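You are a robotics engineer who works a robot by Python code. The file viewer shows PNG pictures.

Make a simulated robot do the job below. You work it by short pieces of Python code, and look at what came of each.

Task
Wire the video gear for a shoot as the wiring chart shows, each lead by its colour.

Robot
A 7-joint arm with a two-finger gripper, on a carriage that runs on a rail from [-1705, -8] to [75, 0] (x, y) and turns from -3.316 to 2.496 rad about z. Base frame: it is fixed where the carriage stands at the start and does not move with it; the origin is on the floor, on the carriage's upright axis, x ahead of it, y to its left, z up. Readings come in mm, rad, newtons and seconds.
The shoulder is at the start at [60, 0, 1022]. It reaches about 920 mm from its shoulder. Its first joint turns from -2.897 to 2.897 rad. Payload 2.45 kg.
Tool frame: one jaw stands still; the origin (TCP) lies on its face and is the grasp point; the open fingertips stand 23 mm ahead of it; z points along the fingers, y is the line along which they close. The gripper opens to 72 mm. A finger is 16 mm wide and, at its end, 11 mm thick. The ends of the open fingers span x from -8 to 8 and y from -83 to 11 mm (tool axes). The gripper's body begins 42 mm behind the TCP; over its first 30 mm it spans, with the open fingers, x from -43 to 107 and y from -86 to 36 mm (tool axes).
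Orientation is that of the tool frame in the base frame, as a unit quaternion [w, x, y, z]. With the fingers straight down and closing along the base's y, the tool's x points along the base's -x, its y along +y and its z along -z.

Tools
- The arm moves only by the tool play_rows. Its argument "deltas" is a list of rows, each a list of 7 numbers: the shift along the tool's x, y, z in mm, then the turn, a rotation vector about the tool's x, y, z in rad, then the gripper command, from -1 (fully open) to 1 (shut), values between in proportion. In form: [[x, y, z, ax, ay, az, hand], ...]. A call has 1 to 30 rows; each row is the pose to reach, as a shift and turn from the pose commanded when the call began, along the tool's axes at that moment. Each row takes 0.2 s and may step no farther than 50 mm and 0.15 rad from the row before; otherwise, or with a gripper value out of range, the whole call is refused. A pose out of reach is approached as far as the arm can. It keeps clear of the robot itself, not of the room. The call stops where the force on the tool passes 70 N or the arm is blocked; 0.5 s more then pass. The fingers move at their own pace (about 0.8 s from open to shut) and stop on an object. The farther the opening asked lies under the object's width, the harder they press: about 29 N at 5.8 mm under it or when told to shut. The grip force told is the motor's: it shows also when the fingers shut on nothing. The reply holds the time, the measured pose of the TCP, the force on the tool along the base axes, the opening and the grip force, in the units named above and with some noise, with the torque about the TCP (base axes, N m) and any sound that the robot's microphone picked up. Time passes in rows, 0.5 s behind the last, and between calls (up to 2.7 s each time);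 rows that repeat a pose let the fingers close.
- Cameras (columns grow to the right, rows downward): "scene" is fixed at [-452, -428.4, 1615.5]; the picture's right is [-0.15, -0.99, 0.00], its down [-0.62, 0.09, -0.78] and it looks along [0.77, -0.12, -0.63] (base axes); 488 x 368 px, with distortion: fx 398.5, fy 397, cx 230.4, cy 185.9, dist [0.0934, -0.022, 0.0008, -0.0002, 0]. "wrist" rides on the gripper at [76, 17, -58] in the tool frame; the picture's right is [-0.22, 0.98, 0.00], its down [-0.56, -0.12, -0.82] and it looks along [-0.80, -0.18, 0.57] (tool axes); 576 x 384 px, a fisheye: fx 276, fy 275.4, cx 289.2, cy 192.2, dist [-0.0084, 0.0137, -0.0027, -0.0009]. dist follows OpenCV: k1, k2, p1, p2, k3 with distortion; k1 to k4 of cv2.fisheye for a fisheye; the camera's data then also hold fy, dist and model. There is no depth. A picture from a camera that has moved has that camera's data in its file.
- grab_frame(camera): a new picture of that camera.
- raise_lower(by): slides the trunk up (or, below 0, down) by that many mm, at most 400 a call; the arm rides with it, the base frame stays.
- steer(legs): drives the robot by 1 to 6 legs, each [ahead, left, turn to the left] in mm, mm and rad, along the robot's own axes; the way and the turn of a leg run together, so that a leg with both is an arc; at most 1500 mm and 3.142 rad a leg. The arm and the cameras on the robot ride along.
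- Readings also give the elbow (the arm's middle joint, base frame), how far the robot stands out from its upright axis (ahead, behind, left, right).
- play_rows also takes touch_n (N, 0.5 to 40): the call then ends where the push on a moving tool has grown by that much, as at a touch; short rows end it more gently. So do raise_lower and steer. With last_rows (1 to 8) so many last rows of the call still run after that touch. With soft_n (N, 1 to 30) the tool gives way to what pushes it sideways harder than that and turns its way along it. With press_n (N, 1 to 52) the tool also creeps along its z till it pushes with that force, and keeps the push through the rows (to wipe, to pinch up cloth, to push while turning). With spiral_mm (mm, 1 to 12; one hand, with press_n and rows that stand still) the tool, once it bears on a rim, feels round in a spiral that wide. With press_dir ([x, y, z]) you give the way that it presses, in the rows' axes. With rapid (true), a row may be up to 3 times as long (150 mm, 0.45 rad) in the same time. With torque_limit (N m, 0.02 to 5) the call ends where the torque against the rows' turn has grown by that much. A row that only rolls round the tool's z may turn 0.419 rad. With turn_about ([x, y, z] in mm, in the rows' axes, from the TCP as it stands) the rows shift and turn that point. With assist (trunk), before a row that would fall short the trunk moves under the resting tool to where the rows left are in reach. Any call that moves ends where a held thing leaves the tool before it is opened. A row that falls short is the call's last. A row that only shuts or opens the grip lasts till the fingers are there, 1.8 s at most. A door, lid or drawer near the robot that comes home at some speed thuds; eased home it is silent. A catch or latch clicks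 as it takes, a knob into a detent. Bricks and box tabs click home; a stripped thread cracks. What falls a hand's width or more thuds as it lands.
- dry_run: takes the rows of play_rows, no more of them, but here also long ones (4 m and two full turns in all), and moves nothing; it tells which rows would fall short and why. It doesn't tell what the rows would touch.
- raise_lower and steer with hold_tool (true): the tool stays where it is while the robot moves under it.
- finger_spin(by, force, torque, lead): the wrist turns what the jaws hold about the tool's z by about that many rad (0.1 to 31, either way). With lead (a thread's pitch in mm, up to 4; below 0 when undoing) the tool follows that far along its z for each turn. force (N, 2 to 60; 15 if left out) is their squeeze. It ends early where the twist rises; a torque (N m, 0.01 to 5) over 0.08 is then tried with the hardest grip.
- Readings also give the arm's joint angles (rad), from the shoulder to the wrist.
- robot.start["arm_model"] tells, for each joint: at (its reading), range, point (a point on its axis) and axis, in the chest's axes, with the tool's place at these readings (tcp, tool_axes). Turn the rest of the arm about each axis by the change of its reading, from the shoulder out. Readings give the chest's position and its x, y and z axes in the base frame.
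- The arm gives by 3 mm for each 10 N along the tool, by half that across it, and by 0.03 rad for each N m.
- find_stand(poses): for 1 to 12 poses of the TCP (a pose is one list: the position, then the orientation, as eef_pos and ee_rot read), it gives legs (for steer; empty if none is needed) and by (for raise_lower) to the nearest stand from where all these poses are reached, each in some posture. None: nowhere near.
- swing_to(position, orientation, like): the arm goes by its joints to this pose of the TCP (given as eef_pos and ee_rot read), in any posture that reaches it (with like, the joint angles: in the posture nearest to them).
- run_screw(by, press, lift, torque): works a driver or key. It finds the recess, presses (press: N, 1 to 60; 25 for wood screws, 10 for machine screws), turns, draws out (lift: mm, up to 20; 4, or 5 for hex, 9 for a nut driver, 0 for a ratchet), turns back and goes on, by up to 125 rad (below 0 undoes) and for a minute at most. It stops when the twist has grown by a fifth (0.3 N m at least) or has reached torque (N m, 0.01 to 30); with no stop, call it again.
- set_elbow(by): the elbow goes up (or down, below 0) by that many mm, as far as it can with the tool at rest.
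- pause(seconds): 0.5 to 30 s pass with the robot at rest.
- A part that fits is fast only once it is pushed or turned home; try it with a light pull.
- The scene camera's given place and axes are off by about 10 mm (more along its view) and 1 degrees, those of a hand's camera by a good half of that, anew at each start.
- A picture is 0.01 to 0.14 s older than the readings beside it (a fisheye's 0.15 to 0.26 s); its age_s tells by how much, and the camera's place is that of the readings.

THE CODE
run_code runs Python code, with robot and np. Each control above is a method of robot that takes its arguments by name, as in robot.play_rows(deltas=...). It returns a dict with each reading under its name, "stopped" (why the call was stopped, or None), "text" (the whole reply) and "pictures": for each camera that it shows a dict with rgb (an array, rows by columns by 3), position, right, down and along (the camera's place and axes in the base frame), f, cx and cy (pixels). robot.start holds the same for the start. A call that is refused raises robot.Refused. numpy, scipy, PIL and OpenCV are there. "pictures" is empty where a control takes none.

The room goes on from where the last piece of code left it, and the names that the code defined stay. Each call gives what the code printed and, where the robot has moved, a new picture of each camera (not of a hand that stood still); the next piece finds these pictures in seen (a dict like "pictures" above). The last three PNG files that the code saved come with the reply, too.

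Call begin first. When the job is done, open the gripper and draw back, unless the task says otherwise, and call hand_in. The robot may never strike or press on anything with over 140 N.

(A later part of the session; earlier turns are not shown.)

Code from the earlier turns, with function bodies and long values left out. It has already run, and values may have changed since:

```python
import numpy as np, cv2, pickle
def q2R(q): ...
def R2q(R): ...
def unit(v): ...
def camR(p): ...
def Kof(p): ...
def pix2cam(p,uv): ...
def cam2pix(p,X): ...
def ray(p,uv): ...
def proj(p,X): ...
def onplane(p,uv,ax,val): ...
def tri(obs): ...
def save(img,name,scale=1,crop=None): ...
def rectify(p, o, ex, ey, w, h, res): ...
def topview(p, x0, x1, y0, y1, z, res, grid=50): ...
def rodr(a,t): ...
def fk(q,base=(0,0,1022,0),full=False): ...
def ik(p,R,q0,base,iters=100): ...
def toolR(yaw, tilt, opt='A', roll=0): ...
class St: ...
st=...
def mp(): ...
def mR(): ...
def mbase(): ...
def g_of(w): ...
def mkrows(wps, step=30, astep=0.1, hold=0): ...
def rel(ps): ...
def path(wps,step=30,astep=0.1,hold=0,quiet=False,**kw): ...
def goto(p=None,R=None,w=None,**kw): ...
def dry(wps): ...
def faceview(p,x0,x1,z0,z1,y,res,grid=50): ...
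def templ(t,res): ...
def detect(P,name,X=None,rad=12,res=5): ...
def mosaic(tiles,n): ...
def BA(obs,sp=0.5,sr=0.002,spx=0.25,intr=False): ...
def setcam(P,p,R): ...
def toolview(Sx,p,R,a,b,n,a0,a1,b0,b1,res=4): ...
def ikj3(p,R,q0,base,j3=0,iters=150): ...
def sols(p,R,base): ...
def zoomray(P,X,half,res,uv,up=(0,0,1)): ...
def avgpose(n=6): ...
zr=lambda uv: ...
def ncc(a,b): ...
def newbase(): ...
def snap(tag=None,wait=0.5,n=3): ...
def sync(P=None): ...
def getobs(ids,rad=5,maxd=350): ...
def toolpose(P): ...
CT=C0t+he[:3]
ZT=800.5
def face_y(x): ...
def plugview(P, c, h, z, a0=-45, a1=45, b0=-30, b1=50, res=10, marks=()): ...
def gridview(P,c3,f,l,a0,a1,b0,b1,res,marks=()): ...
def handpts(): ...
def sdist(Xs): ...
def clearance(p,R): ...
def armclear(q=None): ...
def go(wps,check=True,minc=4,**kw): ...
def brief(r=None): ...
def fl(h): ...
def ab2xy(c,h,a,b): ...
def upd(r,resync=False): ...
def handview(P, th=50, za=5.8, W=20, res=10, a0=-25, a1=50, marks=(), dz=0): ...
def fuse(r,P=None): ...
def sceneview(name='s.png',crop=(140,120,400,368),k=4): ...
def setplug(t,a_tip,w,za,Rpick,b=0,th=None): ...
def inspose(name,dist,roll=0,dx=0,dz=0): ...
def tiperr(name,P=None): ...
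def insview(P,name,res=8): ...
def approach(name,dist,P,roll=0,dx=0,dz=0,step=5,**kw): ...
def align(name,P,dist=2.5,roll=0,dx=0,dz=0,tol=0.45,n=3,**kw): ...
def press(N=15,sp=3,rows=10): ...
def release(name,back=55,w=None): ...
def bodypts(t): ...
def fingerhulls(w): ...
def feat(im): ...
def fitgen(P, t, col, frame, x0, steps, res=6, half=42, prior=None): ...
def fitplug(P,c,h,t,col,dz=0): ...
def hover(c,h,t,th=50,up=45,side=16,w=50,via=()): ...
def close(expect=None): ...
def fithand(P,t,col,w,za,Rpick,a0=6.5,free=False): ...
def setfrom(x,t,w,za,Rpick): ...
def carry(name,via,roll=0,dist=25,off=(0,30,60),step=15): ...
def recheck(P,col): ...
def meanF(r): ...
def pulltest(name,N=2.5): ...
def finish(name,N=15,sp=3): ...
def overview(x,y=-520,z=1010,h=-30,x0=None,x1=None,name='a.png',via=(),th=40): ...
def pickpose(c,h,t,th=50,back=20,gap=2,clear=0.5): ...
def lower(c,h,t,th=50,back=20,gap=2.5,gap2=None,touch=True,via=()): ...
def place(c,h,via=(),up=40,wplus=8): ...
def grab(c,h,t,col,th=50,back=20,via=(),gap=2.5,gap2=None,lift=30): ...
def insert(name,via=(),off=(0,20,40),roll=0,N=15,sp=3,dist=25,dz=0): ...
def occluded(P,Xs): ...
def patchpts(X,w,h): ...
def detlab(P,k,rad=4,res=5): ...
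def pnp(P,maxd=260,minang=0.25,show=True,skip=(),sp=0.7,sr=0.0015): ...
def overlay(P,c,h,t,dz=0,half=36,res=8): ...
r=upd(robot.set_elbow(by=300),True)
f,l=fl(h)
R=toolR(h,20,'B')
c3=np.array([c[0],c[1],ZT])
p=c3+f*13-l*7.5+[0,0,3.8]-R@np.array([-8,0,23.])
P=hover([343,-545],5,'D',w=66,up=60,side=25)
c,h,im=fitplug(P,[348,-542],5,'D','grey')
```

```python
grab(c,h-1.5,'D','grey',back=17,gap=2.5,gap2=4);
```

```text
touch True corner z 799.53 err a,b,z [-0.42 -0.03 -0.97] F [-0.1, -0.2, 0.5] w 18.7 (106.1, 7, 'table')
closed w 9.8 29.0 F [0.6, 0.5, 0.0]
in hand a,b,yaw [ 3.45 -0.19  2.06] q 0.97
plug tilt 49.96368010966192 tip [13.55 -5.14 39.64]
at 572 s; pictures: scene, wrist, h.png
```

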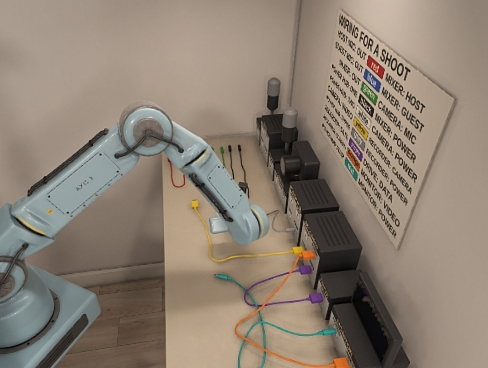

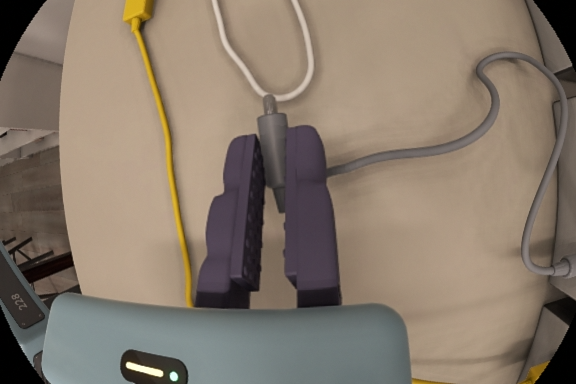

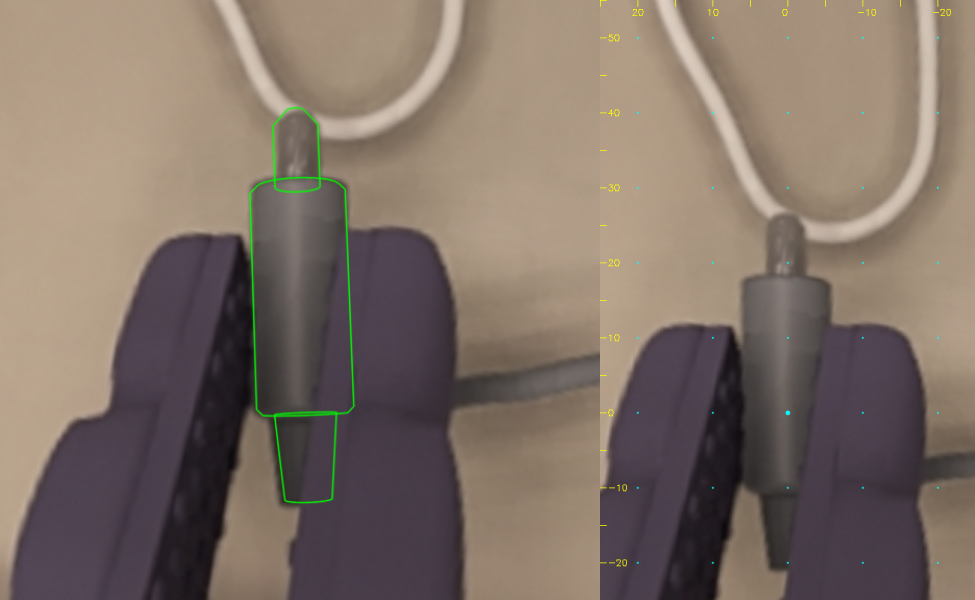

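```python
def pitchplug(deg,dz=0.):
    pl=st.pl; a=np.radians(deg); f0,u0=pl['f'],pl['u']
    pl['tip']=pl['tip']+u0*(pl['a']*np.sin(a)+dz); pl['f']=f0*np.cos(a)+u0*np.sin(a); pl['u']=u0*np.cos(a)-f0*np.sin(a)
tip0=st.pl['tip'].copy(); d=unit(tip0-CT)
pitchplug(6); k=((st.pl['tip']-CT)@st.pl['u'])/(d@st.pl['u']); st.pl['tip']=CT+d*k; print(tip0,st.pl['tip'])
P=carry('REC_POWER',[([320,-560,1000],toolR(0,50,'B')),([290,-580,1080],toolR(-20,50,'B')),([250,-540,1060],toolR(-90,50,'B'))],off=(0,70,40))
x2,im=recheck(P,'grey'); save(np.hstack([cv2.resize(im,(760,760)),insview(P,'REC_POWER')]),'a.png')
```

```text
[13.55 -5.14 39.64] [15.09 -4.57 37.27]
t 581.4 pos [205.6, -653.6, 909.0] F [-0.4, 0.1, 0.0] M [0.01, -0.01, 0.0] w 9.8 29.2 stop None
   clr (56.1, 'motor', 'table') arm (172.2, 7, 'rec') q [0.218, 0.906, -0.881, 1.857, 1.95, 0.524, 1.428]
pnp 4 shift [-0.27  0.07  0.46] [-0.01  0.06 -0.01] res px 0.13
tip err (array([-24.43,  -0.13,  -0.31]), array([-0.18, -0.29]))
in hand a,b,yaw [ 3.51 -0.24  2.82] q 0.96
at 582 s; pictures: scene, wrist, a.png
```

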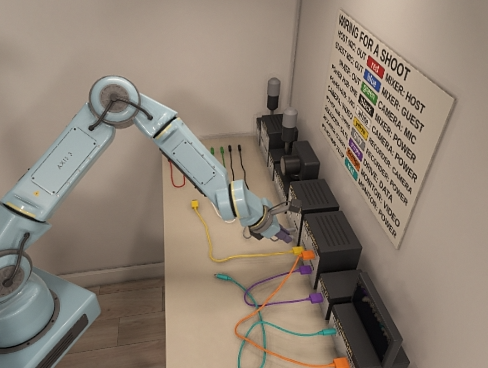

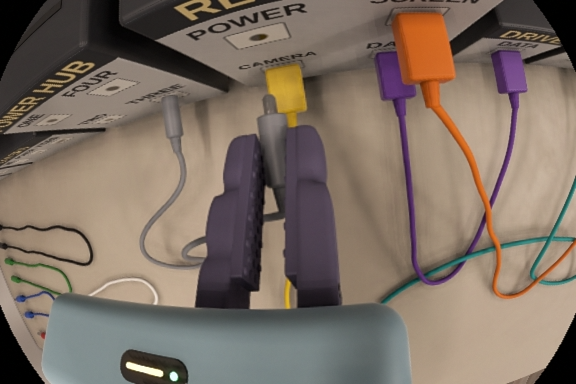

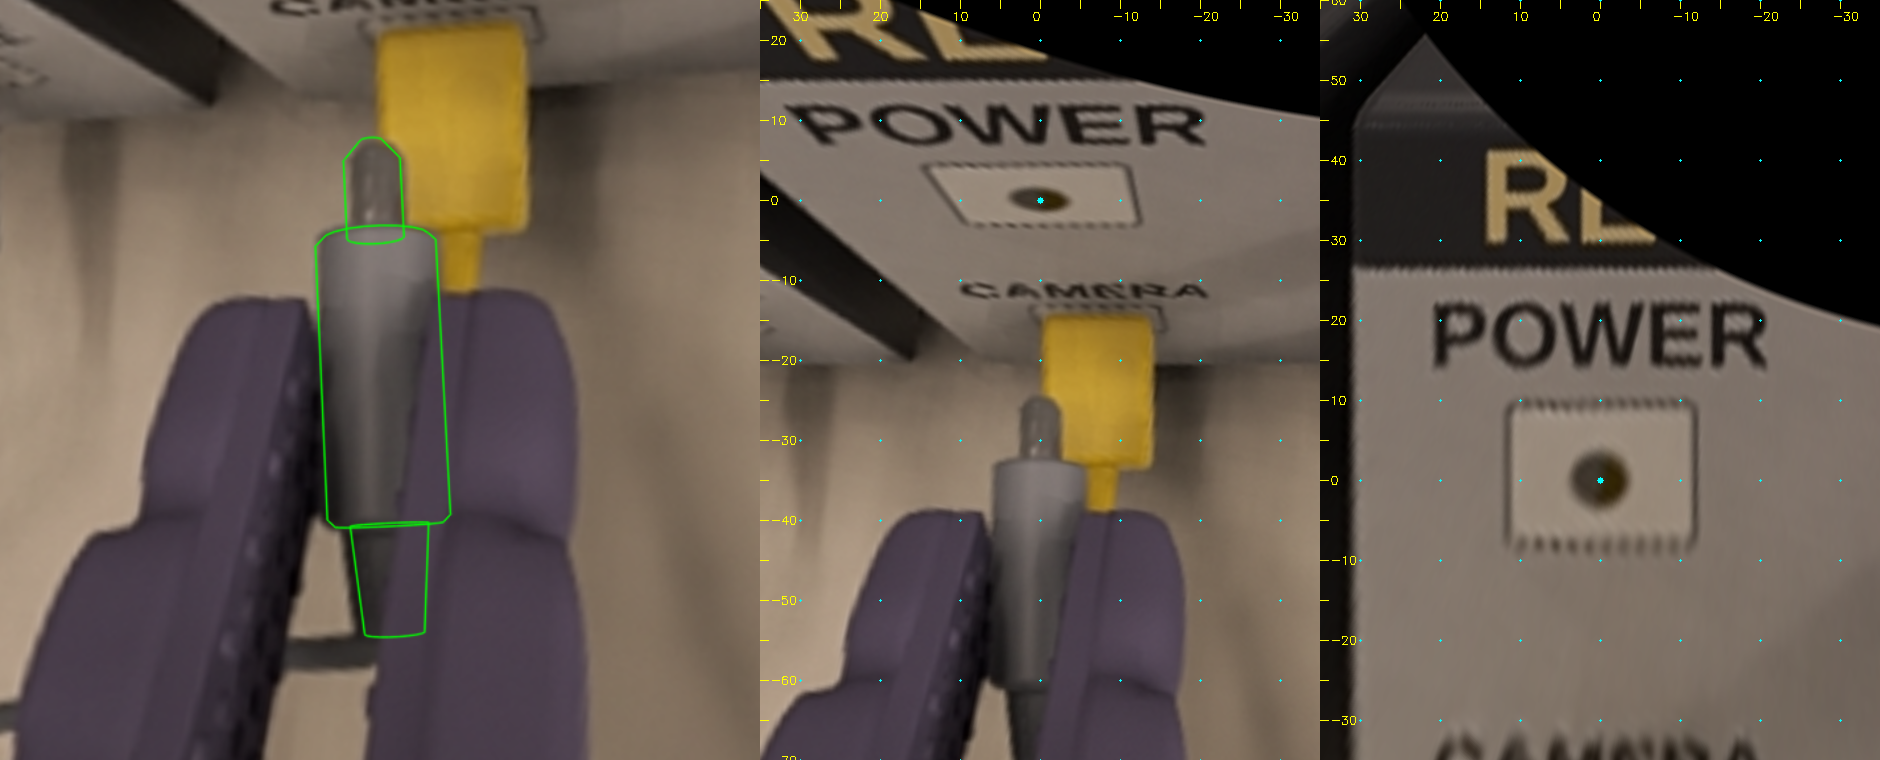

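```python
P=align('REC_POWER',P,n=2,tol=0.65,dist=3.5); v0=insview(P,'REC_POWER',5)
ok=finish('REC_POWER',15,5)
P=pnp(snap(),show=False); save(np.hstack([v0,insview(P,'REC_POWER',5)]),'a.png')
```

```text
align [-4.6   0.55  0.7 ] [0.31 0.12]
t 589.8 pos [203.9, -685.7, 915.6] F [-0.5, 4.1, 2.0] M [0.0, 0.05, 0.02] w 10.4 29.6 stop stopped in row 10: it sank and bears again, or is held from two sides; the commanded pose is now the measured one
   > mean force: [-0.84, 8.5, 1.53]
   > the tool went since the first touch: [-0.6, -6.9, 2.5]
depth (array([ 8.  , -0.96,  1.64]), array([ 1.04, -3.17]))
NOT RELEASED
pnp: none
at 590 s; pictures: scene, wrist, a.png
```

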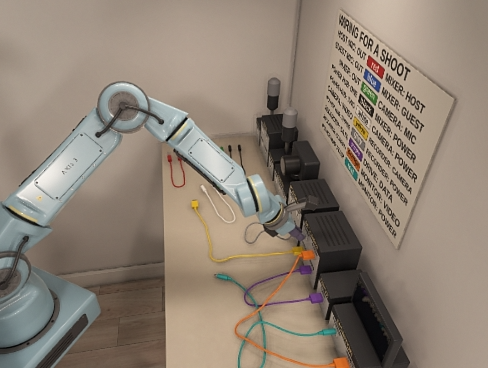

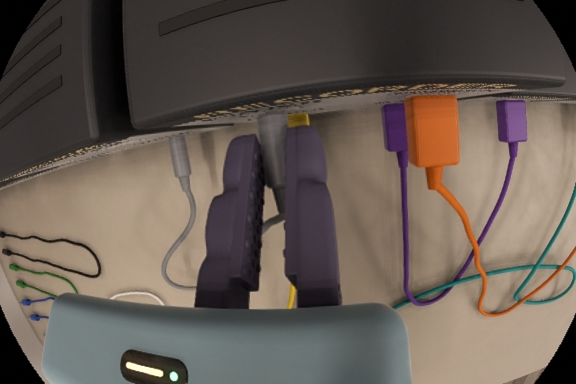

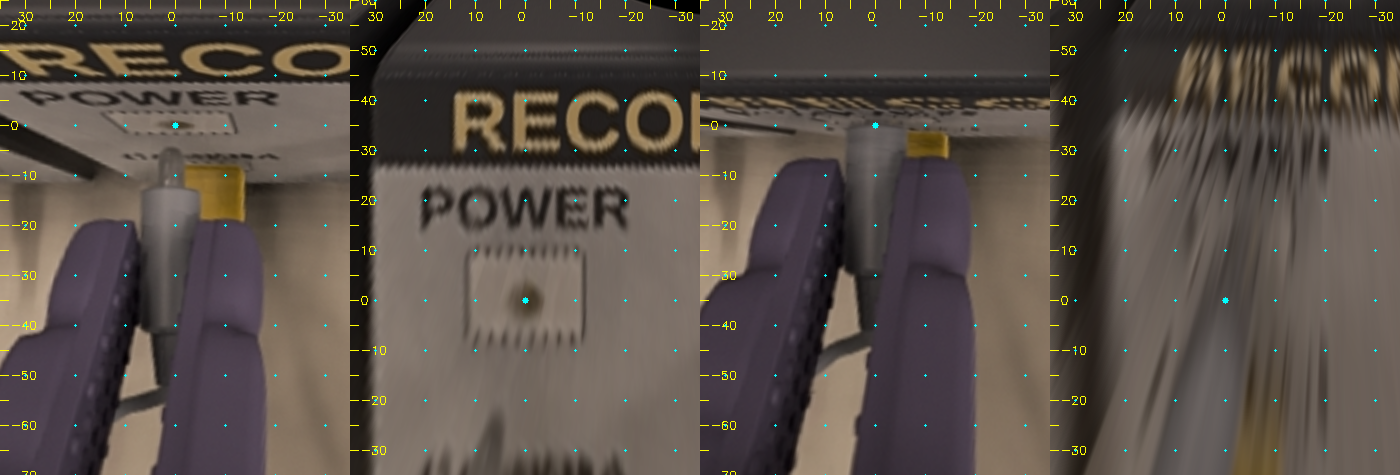

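```python
pl=st.pl; setfrom(np.array([3.45,-0.3,0]),'D',9.8,5.8,pl['Rpick']); st.pl['col']='grey'
print(tiperr('REC_POWER'))
sync(); p,R=inspose('REC_POWER',-7)
r=go([(p,R)],step=0.7,astep=0.015,touch_n=10,check=False,minc=0); print(tiperr('REC_POWER'))
ok=finish('REC_POWER',15,0)
P=pnp(snap(),show=False); save(insview(P,'REC_POWER',5),'a.png')
```

```text
plug tilt 49.96368010966192 tip [13.55 -4.6  39.63]
(array([ 8.46, -0.89, -0.61]), array([ 0.98, -9.09]))
t 592.8 pos [205.3, -682.5, 909.5] F [-5.0, -4.8, 0.2] M [-0.1, 0.04, -0.19] w 10.4 29.4 stop None
   clr (45.1, 'body', 'rec') arm (151.4, 7, 'rec') q [0.201, 1.002, -0.949, 1.805, 2.15, 0.595, 1.295]
(array([ 7.59, -1.54, -0.44]), array([-0.42,  0.13]))
t 595.0 pos [205.1, -685.2, 910.1] F [-2.6, 16.8, 0.3] M [0.22, 0.05, 0.01] w 10.4 28.8 stop None
   > mean force: [-2.6, 12.5, 0.86]
   > heard: snap
depth (array([11.04, -1.16,  0.23]), array([-0.13, -0.46]))
pull -3.3 N depth 11.0 -> 10.4
NOT RELEASED
pnp: none
at 603 s; pictures: scene, wrist, a.png
```

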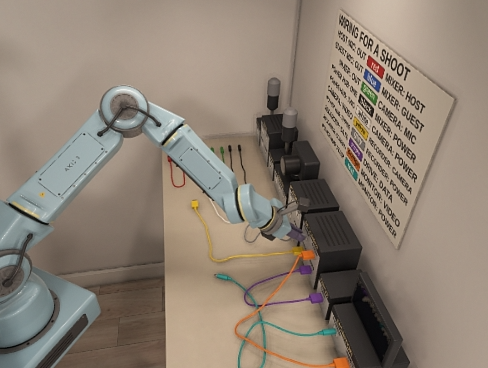

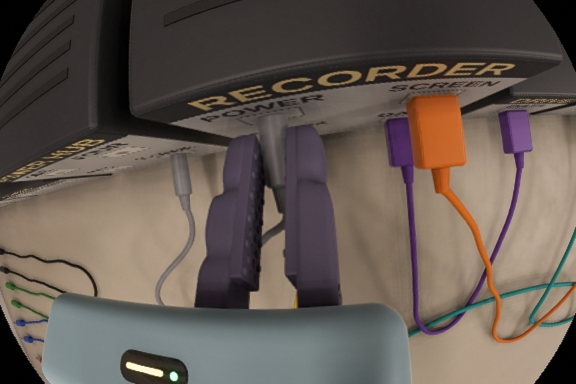

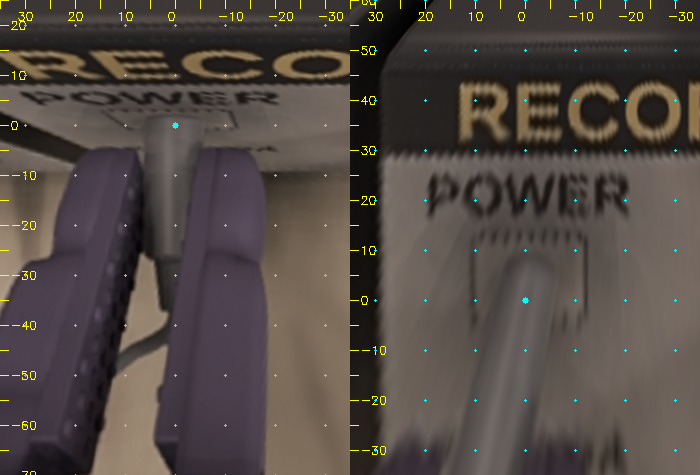

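```python
if pulltest('REC_POWER'): release('REC_POWER')
P=pnp(snap(),show=False); save(insview(P,'REC_POWER',5),'a.png')
Pa=overview(300,-500,1020,-20,30,500,via=[([230,-580,1010],toolR(-80,50,'B'))],th=30,name='b.png')
```

```text
pull 4.4 N depth 10.5 -> 10.1
t 615.2 pos [200.9, -641.4, 960.0] F [-0.1, 1.0, -0.6] M [-0.02, -0.02, 0.02] w 19.2 0.1 stop None
   clr (61.6, 'body', 'hub') arm (213.1, 7, 'rec') q [0.133, 0.843, -0.991, 1.941, 2.084, 0.585, 1.264]
t 619.1 pos [300.1, -500.8, 1020.7] F [-0.5, 0.8, -0.2] M [0.0, 0.0, 0.0] w 72.0 0.0 stop None
   clr (118.3, 'body', 'rec') arm (304.5, 7, 'rec') q [0.164, 0.475, -0.787, 1.946, 0.801, 1.086, 1.009]
at 620 s; pictures: scene, wrist, a.png, b.png
```

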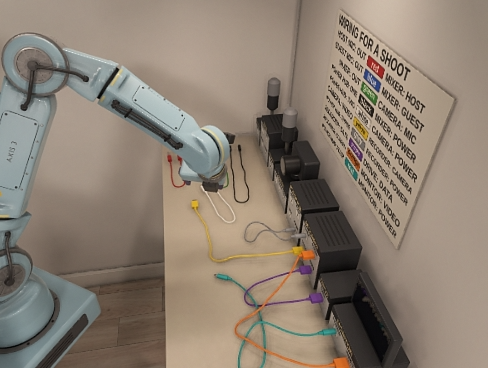

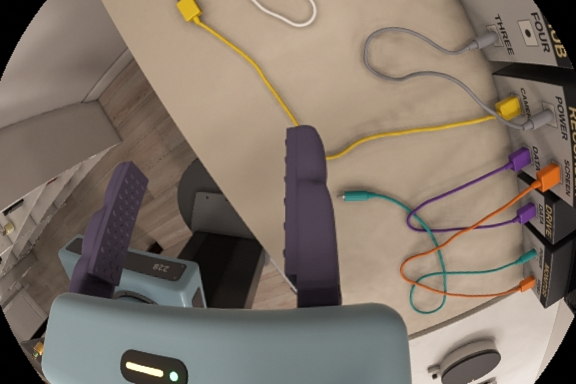

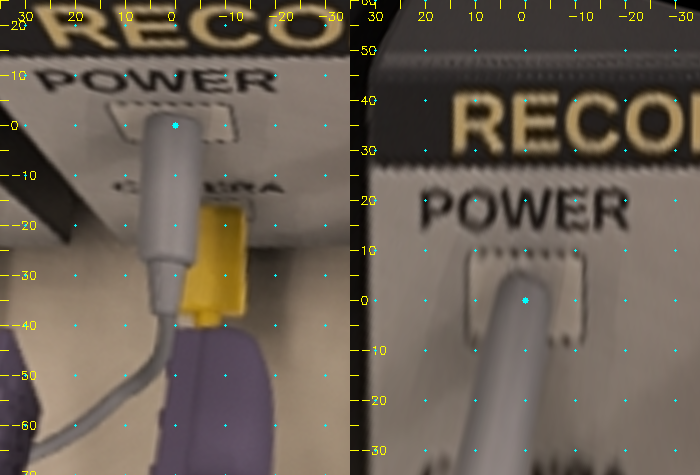

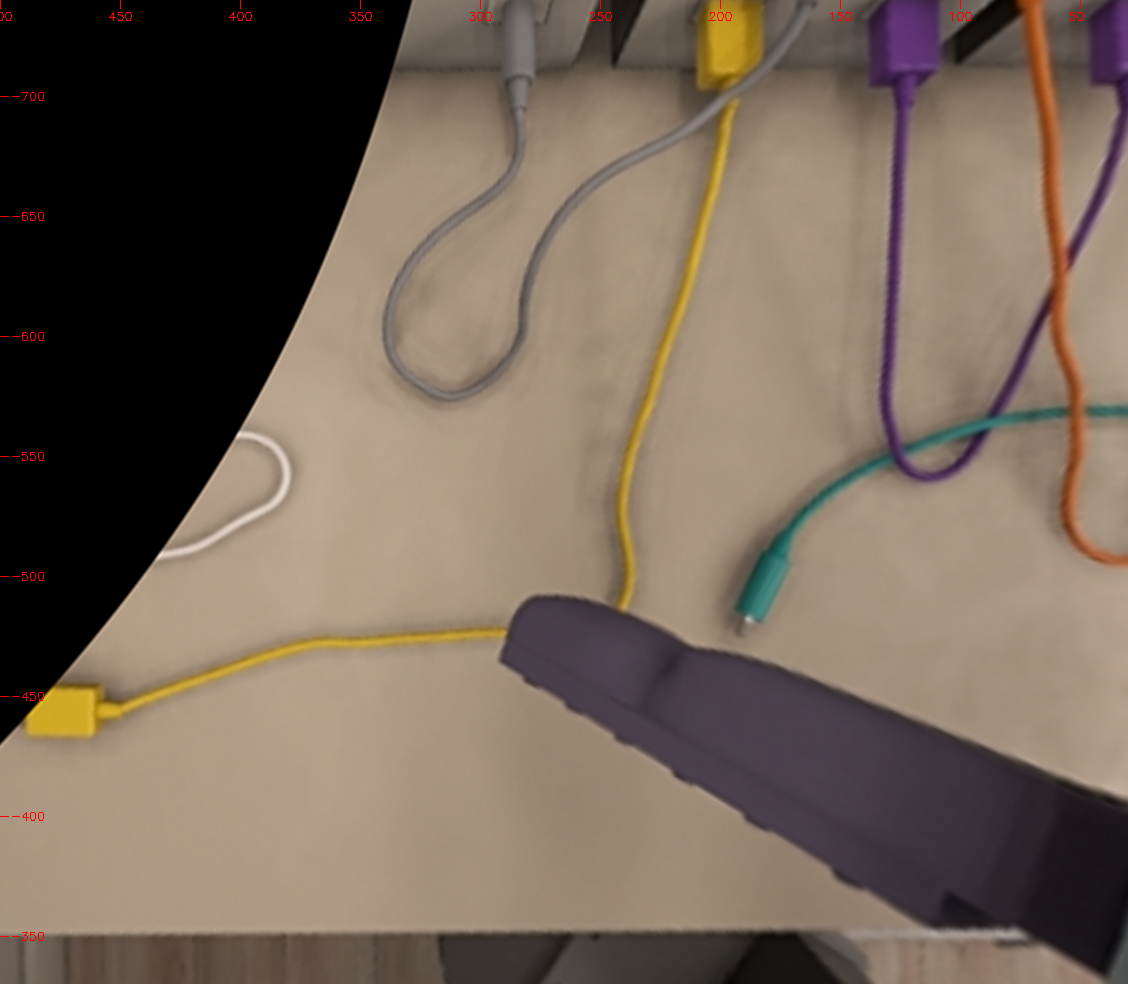

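```python
c,h,im=fitplug(Pa,[183,-496],68,'D','teal')
P=hover(c,h,'D',th=0,up=55,side=12,via=[([220,-480,950],toolR(30,10,'B'))])
c,h,im=fitplug(P,c,h,'D','teal'); save(im,'h.png')
lower(c,h,'D',th=0,back=21,touch=False); close(11)
go([(st.p+[0,0,35],st.R)],step=8,quiet=True)
r=go([([250,-455,870],toolR(40,0,'B')),([320,-420,865],toolR(15,0,'B'))],step=8,touch_n=4)
if not r['stopped']:
    place([320,-415],15,up=20)
    P=hover([320,-415],20,'D',w=66,up=60,side=22)
    c,h,im=fitplug(P,[320,-415],20,'D','teal'); save(im,'b.png')
sceneview()
```

```text
fit teal [ 182.44 -496.24   65.18] q 0.97
t 623.5 pos [191.3, -526.7, 878.0] F [0.0, 0.4, -0.1] M [0.02, 0.01, -0.02] w 50.1 0.0 stop None
   clr (117.5, 'camera', 'table') arm (183.5, 7, 'rec') q [0.485, 0.717, -0.487, 1.864, 0.291, 0.798, -0.07]
fit teal [ 181.42 -496.52   64.76] q 0.96
touch False corner z 801.22 err a,b,z [-0.99  1.4   0.71] F [-0.2, -0.1, -0.2] w 16.9 (173.5, 7, 'table')
closed w 10.5 29.1 F [0.1, -0.4, -0.1]
t 638.0 pos [319.7, -418.7, 866.0] F [0.1, -0.2, -0.4] M [-0.03, 0.01, 0.02] w 10.5 28.9 stop None
   clr (98.8, 'camera', 'table') arm (215.0, 7, 'table') q [-0.058, 0.723, -0.74, 2.1, 0.648, 0.744, 0.806]
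placed, dz 0.44247635789361084
t 645.8 pos [322.7, -423.4, 868.6] F [0.5, -0.2, -0.4] M [-0.02, -0.02, 0.03] w 18.6 0.1 stop None
   clr (65.3, 'camera', 'table') arm (217.1, 7, 'table') q [-0.054, 0.728, -0.742, 2.077, 0.625, 0.773, 0.822]
t 648.1 pos [313.0, -450.3, 881.3] F [0.3, 0.3, 0.0] M [0.01, -0.01, 0.02] w 66.3 0.0 stop None
   clr (76.8, 'motor', 'table') arm (166.3, 7, 'table') q [0.67, 0.754, -0.23, 1.984, 0.784, 1.36, 0.016]
fit teal [ 314.97 -418.85   43.32] q 0.99
at 649 s; pictures: scene, wrist, h.png, b.png, s.png
```

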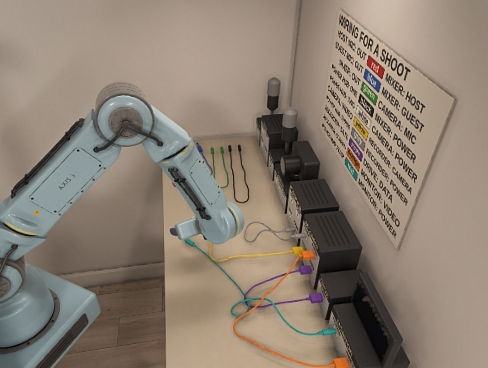

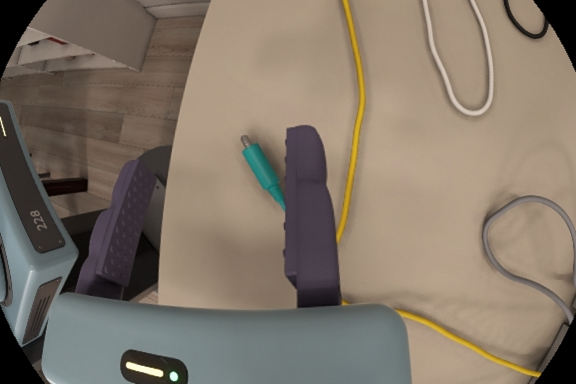

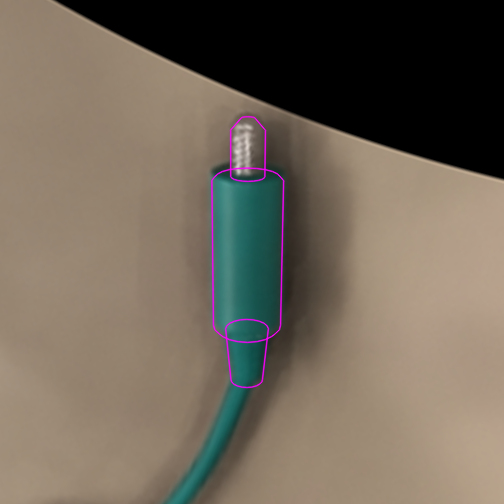

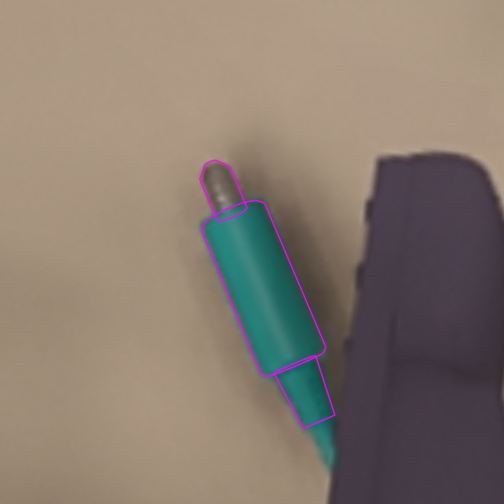

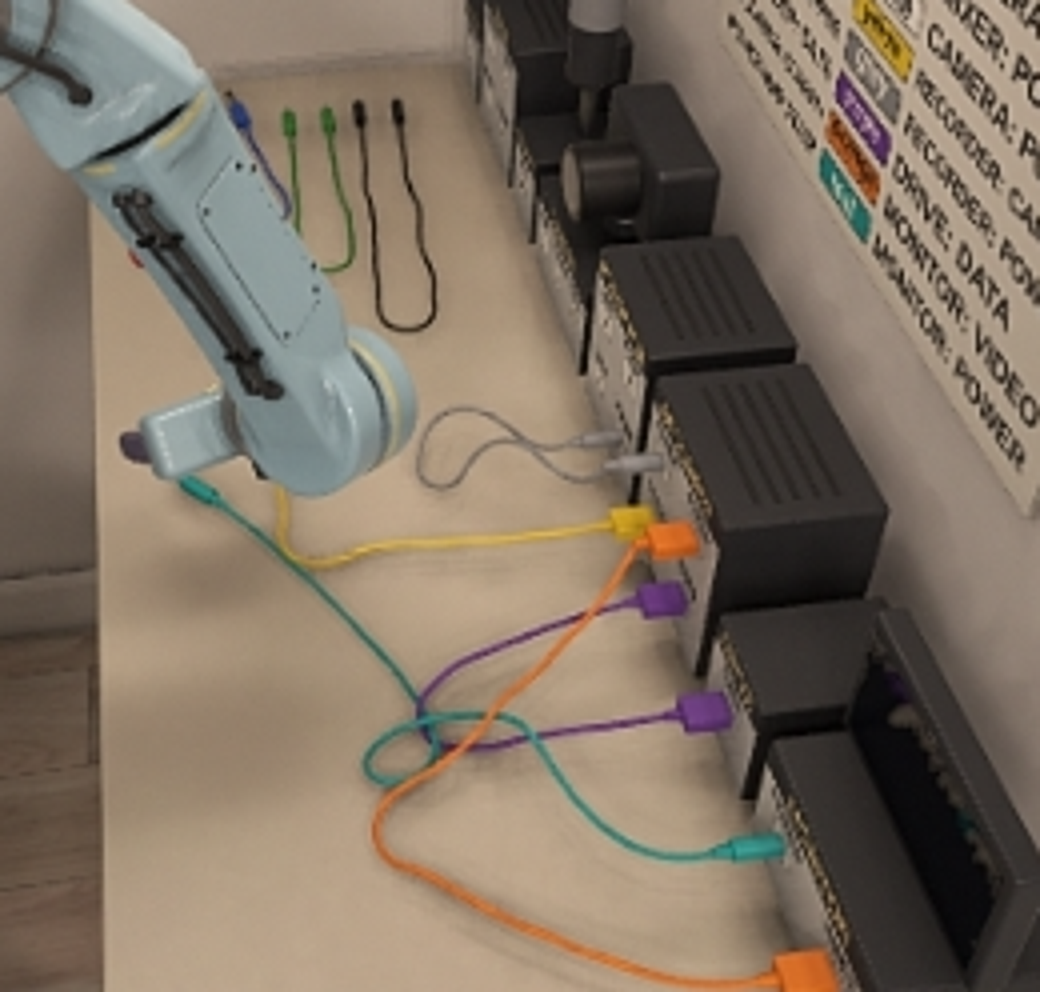

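```python
grab(c,h,'D','teal',gap=3,gap2=4)
r=go([([290,-450,910],toolR(20,50,'B')),([270,-540,950],toolR(-40,50,'B')),([275,-590,940],toolR(-85,50,'B'))],step=10,astep=0.06,touch_n=3)
if not r['stopped']: insert('HUB_FOUR',off=(0,15,10))
sceneview()
```

```text
touch True corner z 800.73 err a,b,z [ 0.63 -0.19  0.18] F [0.5, 0.0, 0.7] w 18.7 (104.8, 7, 'table')
closed w 10.2 28.8 F [0.2, 0.1, -0.5]
in hand a,b,yaw [ 4.69 -0.24  1.39] q 0.99
plug tilt 50.20776077127075 tip [14.27 -5.15 40.68]
t 669.1 pos [274.1, -588.9, 940.3] F [0.2, 0.4, -0.1] M [-0.04, 0.02, 0.03] w 10.2 28.8 stop None
   clr (52.7, 'motor', 'table') arm (225.1, 7, 'table') q [0.093, 0.71, -0.745, 2.073, 2.595, 0.464, 0.749]
t 670.7 pos [283.3, -648.1, 909.1] F [0.9, 0.6, 0.0] M [0.0, 0.01, 0.03] w 10.2 28.9 stop None
   clr (71.4, 'camera', 'hub') arm (180.2, 7, 'hub') q [0.124, 0.888, -0.763, 1.859, 2.55, 0.368, 0.998]
pnp 9 shift [ 0.82  0.2  -0.73] [ 0.02  0.02 -0.  ] res px 0.15
tip err (array([-25.63,   1.04,  -0.99]), array([-0.02,  0.03]))
in hand a,b,yaw [ 4.91 -0.34  0.71] q 0.99
align [-2.78 -0.6  -0.15] [-0.03  0.05]
t 677.8 pos [282.1, -683.8, 911.8] F [-0.1, 4.4, 2.6] M [-0.04, -0.07, 0.01] w 10.2 29.3 stop stopped in row 10: it sank and bears again, or is held from two sides; the commanded pose is now the measured one
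   > mean force: [-0.37, 6.66, 0.54]
   > the tool went since the first touch: [0.3, -7.0, 1.1]
   > heard: snap
depth (array([10.79, -0.42,  1.09]), array([ 0.36, -1.97]))
pull 2.7 N depth 10.8 -> 10.4
t 686.9 pos [277.5, -642.4, 962.4] F [0.2, 0.3, 0.6] M [-0.03, 0.0, 0.0] w 20.3 0.0 stop None
   clr (57.0, 'body', 'hub') arm (212.0, 7, 'hub') q [0.215, 0.712, -0.632, 1.847, 2.431, 0.178, 1.063]
at 687 s; pictures: scene, wrist, h.png, a.png, s.png
```

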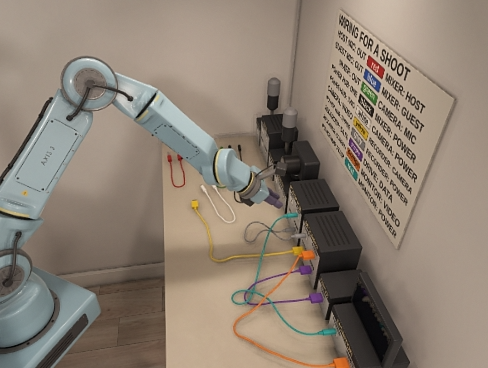

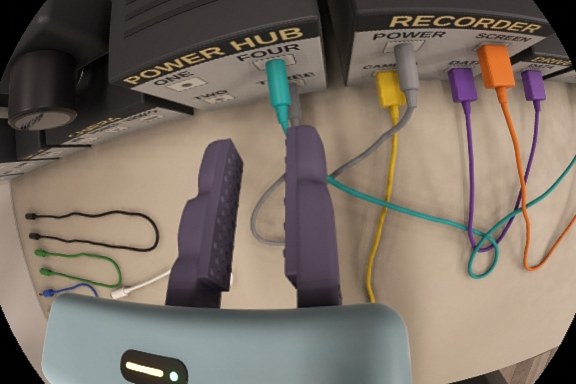

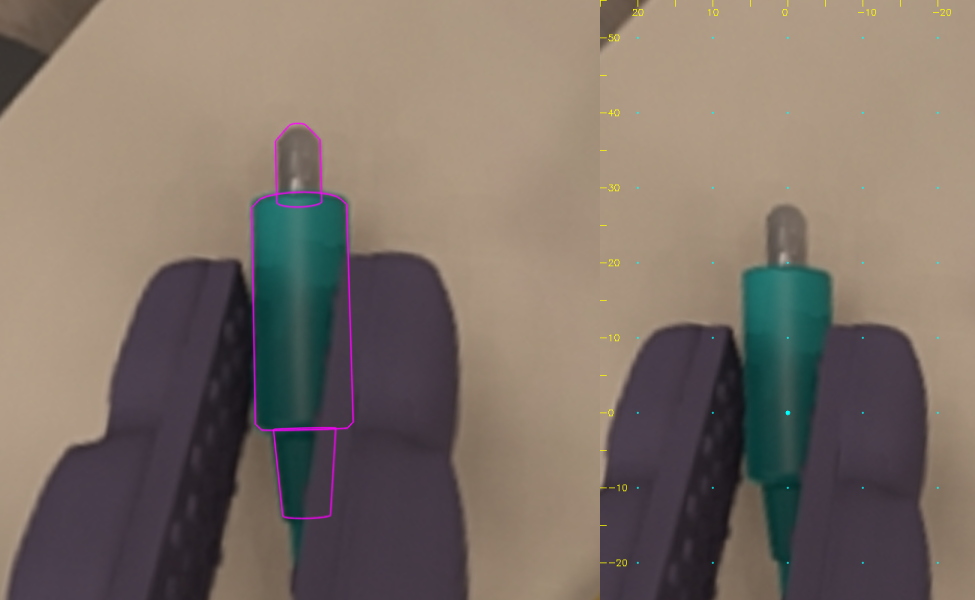

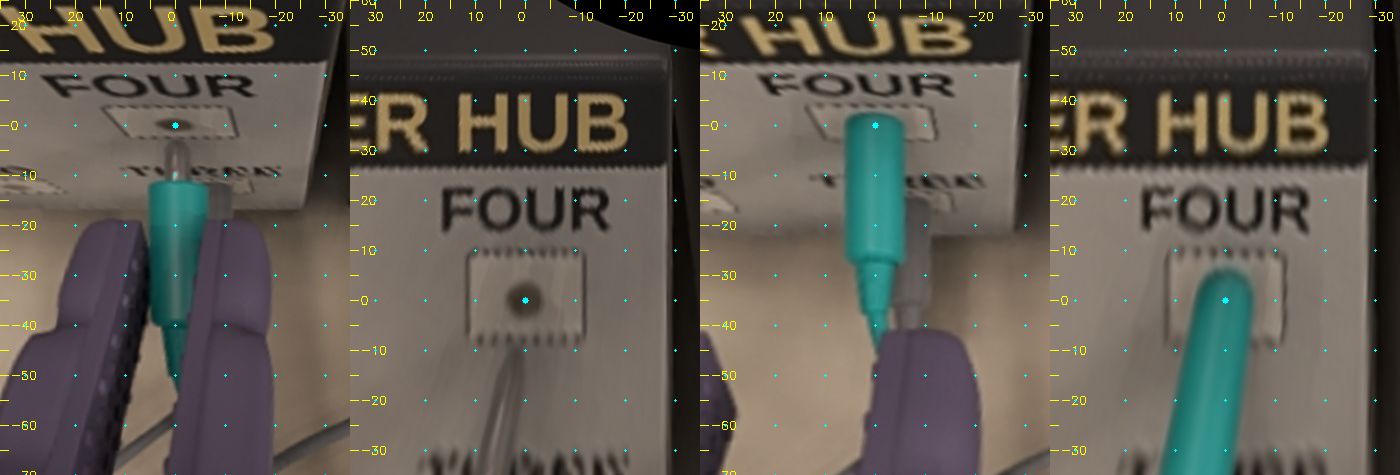

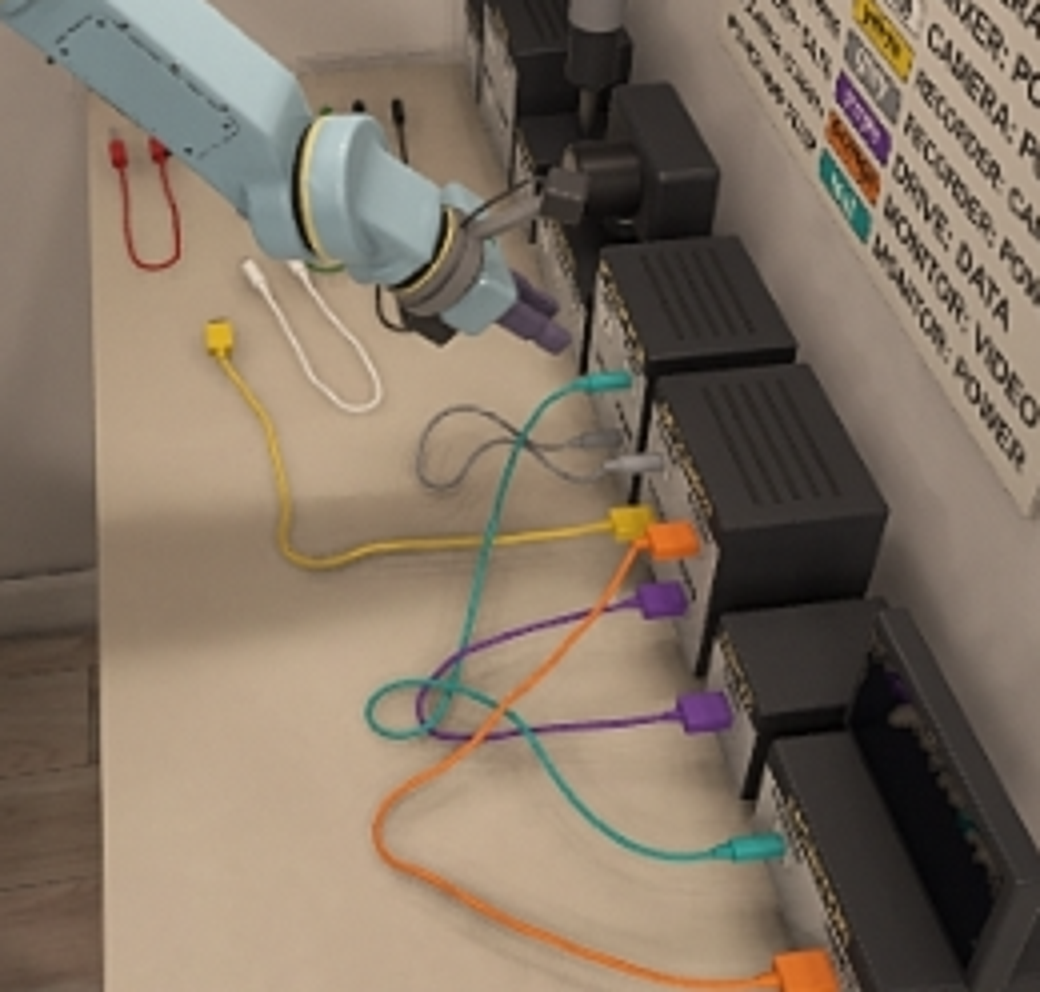

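```python
P=hover([545,-476],17,'D',w=66,up=60,side=50,via=[([350,-560,1000],toolR(-60,50,'B')),([500,-520,960],toolR(0,50,'B'))])
c,h,im=fitplug(P,[545,-476],17,'D','white'); c2,h2,im2=fitplug(P,[556,-513],17,'D','white'); save(np.hstack([im,im2]),'b.png')
```

```text
t 692.3 pos [544.4, -534.9, 880.0] F [-0.3, 0.2, 0.8] M [-0.02, 0.0, -0.04] w 66.0 0.1 stop None
   clr (76.8, 'motor', 'table') arm (97.0, 7, 'lens') q [0.403, 0.99, -0.134, 1.367, 0.885, 1.234, 0.621]
fit white [ 546.4  -476.35   16.86] q 0.65
fit white [ 557.28 -512.84   18.04] q 0.93
at 693 s; pictures: scene, wrist, b.png
```

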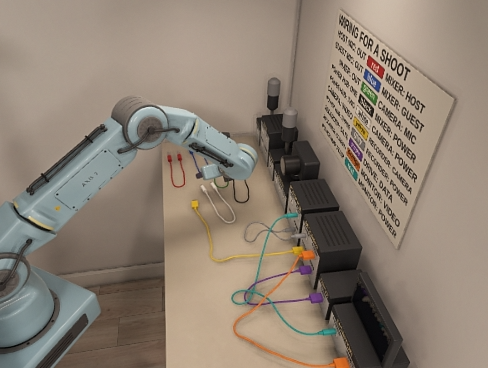

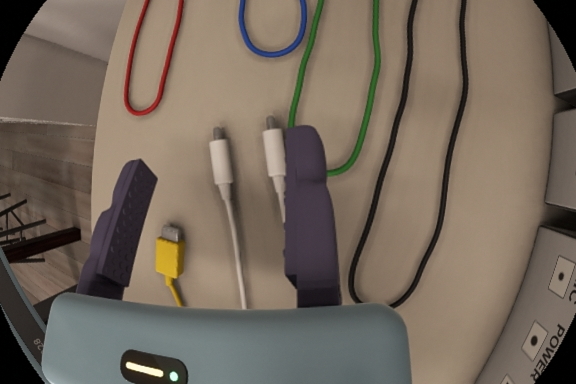

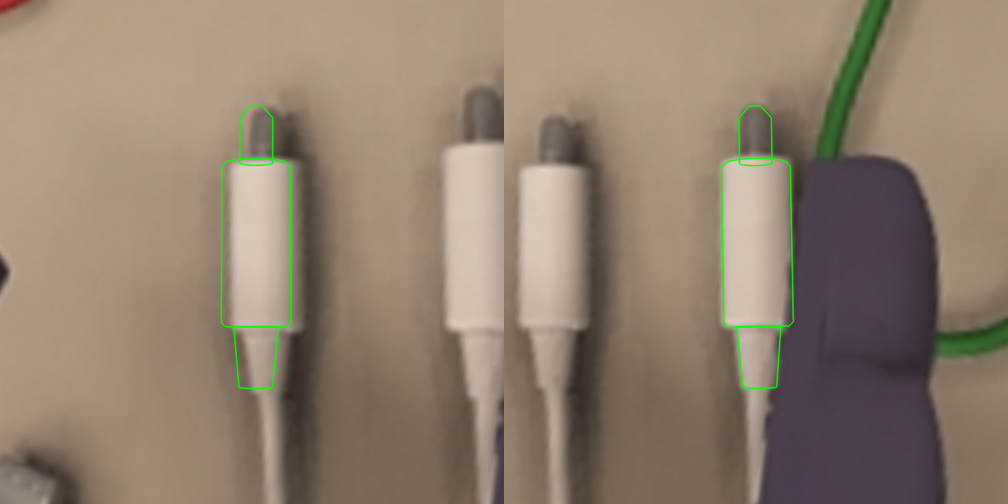

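```python
c3,h3,im=fitplug(P,[546.4,-477],17,'D','grey'); print(ab2xy(c,h,-0.3,-1.5))
cc=ab2xy(c,h,-0.3,-1.5)
grab(cc,17.5,'D','grey',gap=3,gap2=4);
```

```text
fit grey [ 546.45 -477.6    18.5 ] q 0.82
[ 546.54 -477.87]
touch True corner z 800.47 err a,b,z [-0.19 -0.37  0.03] F [0.6, 0.3, -0.1] w 18.0 (106.4, 7, 'table')
closed w 10.4 29.0 F [0.2, 0.3, -0.4]
in hand a,b,yaw [ 5.8  -0.05  0.19] q 0.96
plug tilt 49.67191890595057 tip [15.16 -5.19 41.32]
at 703 s; pictures: scene, wrist, h.png
```

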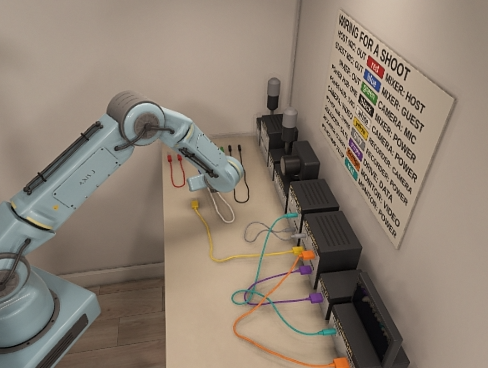

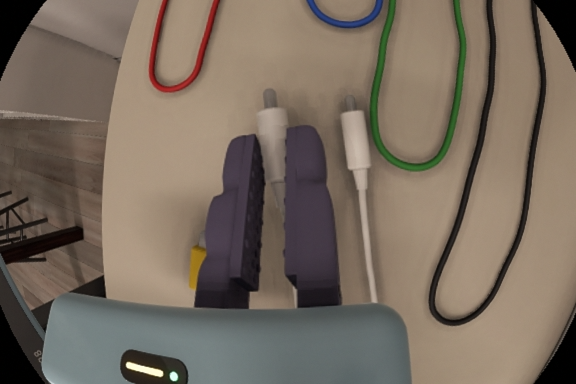

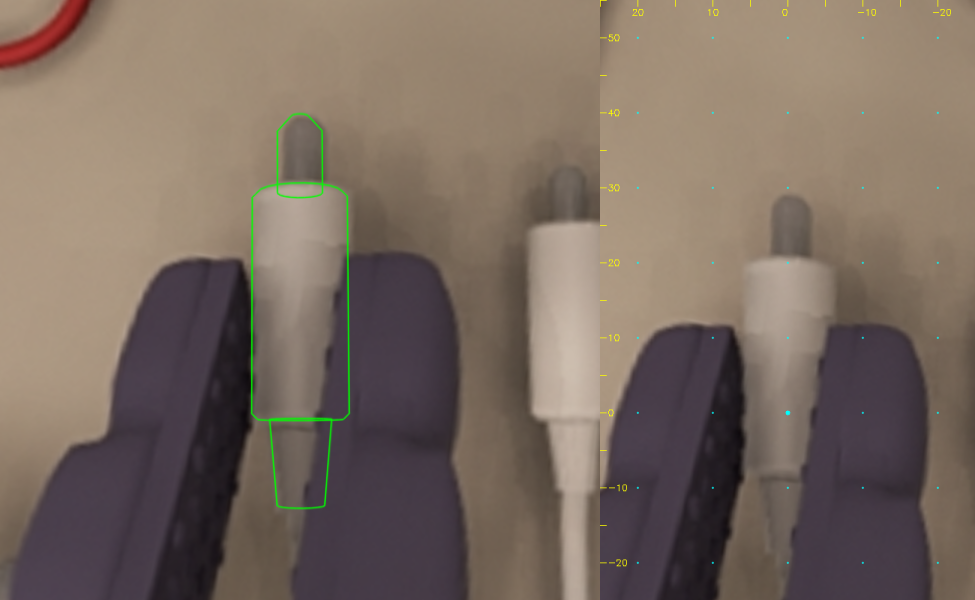

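```python
st.pl['tip'][1]+=0.4
def insert(name,via=(),off=(0,20,40),roll=0,N=15,sp=3,dist=25,dz=0,strict=True,tol=0.65):
    P=carry(name,via,roll=roll,off=off,dist=dist)
    x2,im=recheck(P,st.pl['col']); x=st.pl['x']
    if abs(x2[0]-x[0])>0.8 or abs(x2[1]-x[1])>0.7 or abs(x2[2]-x[2])>2.5:
        save(im,'h.png')
        if strict: raise RuntimeError('plug shifted in hand')
    P=align(name,P,n=3,tol=tol,roll=roll,dz=dz); v0=insview(P,name,5)
    ok=finish(name,N,sp)
    P=pnp(snap(),show=False); save(np.hstack([v0,insview(P,name,5)]),'a.png'); return ok
if insert('HUB_TWO',via=[([500,-500,940],toolR(5,50,'B')),([400,-560,980],toolR(-55,50,'B'))],off=(5,40,50),strict=False):
    Pa=overview(520,-520,1020,-20,250,720,via=[([360,-580,990],toolR(-80,50,'B'))],th=35,name='b.png')
```

```text
t 709.5 pos [344.3, -647.0, 853.5] F [-0.2, 0.8, -0.2] M [0.0, -0.02, -0.03] w 10.4 28.4 stop None
   clr (38.7, 'camera', 'hub') arm (137.4, 7, 'table') q [-0.007, 1.079, -0.836, 1.772, 2.541, 0.367, 1.227]
pnp 7 shift [ 0.91  0.66 -0.61] [-0.01 -0.    0.  ] res px 0.11
tip err (array([-25.64,   1.97,  -0.49]), array([0.12, 0.2 ]))
in hand a,b,yaw [ 6.09 -0.94  1.92] q 0.94
align [-2.11  0.36  0.06] [0.14 0.2 ]
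t 715.9 pos [343.1, -682.6, 856.0] F [0.3, 3.6, 1.3] M [0.0, -0.01, 0.06] w 10.4 27.9 stop stopped in row 10: it sank and bears again, or is held from two sides; the commanded pose is now the measured one
   > mean force: [-1.13, 6.65, 0.0]
   > the tool went since the first touch: [0.1, -7.2, 1.2]
   > heard: snap
depth (array([10.47, -0.16,  0.31]), array([ 0.17, -1.8 ]))
pull 2.6 N depth 10.5 -> 10.3
t 723.7 pos [339.1, -642.0, 907.9] F [-0.1, 0.0, 1.0] M [0.02, 0.03, 0.0] w 20.5 0.0 stop None
   clr (13.9, 'camera', 'hub') arm (182.4, 7, 'hub') q [0.049, 0.904, -0.749, 1.782, 2.428, 0.213, 1.257]
t 728.0 pos [519.4, -520.9, 1018.9] F [-1.0, -0.6, 0.0] M [0.0, 0.01, -0.01] w 71.6 0.2 stop None
   clr (80.3, 'camera', 'hub') arm (266.4, 7, 'lens') q [0.195, 0.599, -0.283, 1.606, 0.733, 0.752, 1.63]
at 728 s; pictures: scene, wrist, h.png, a.png, b.png
```

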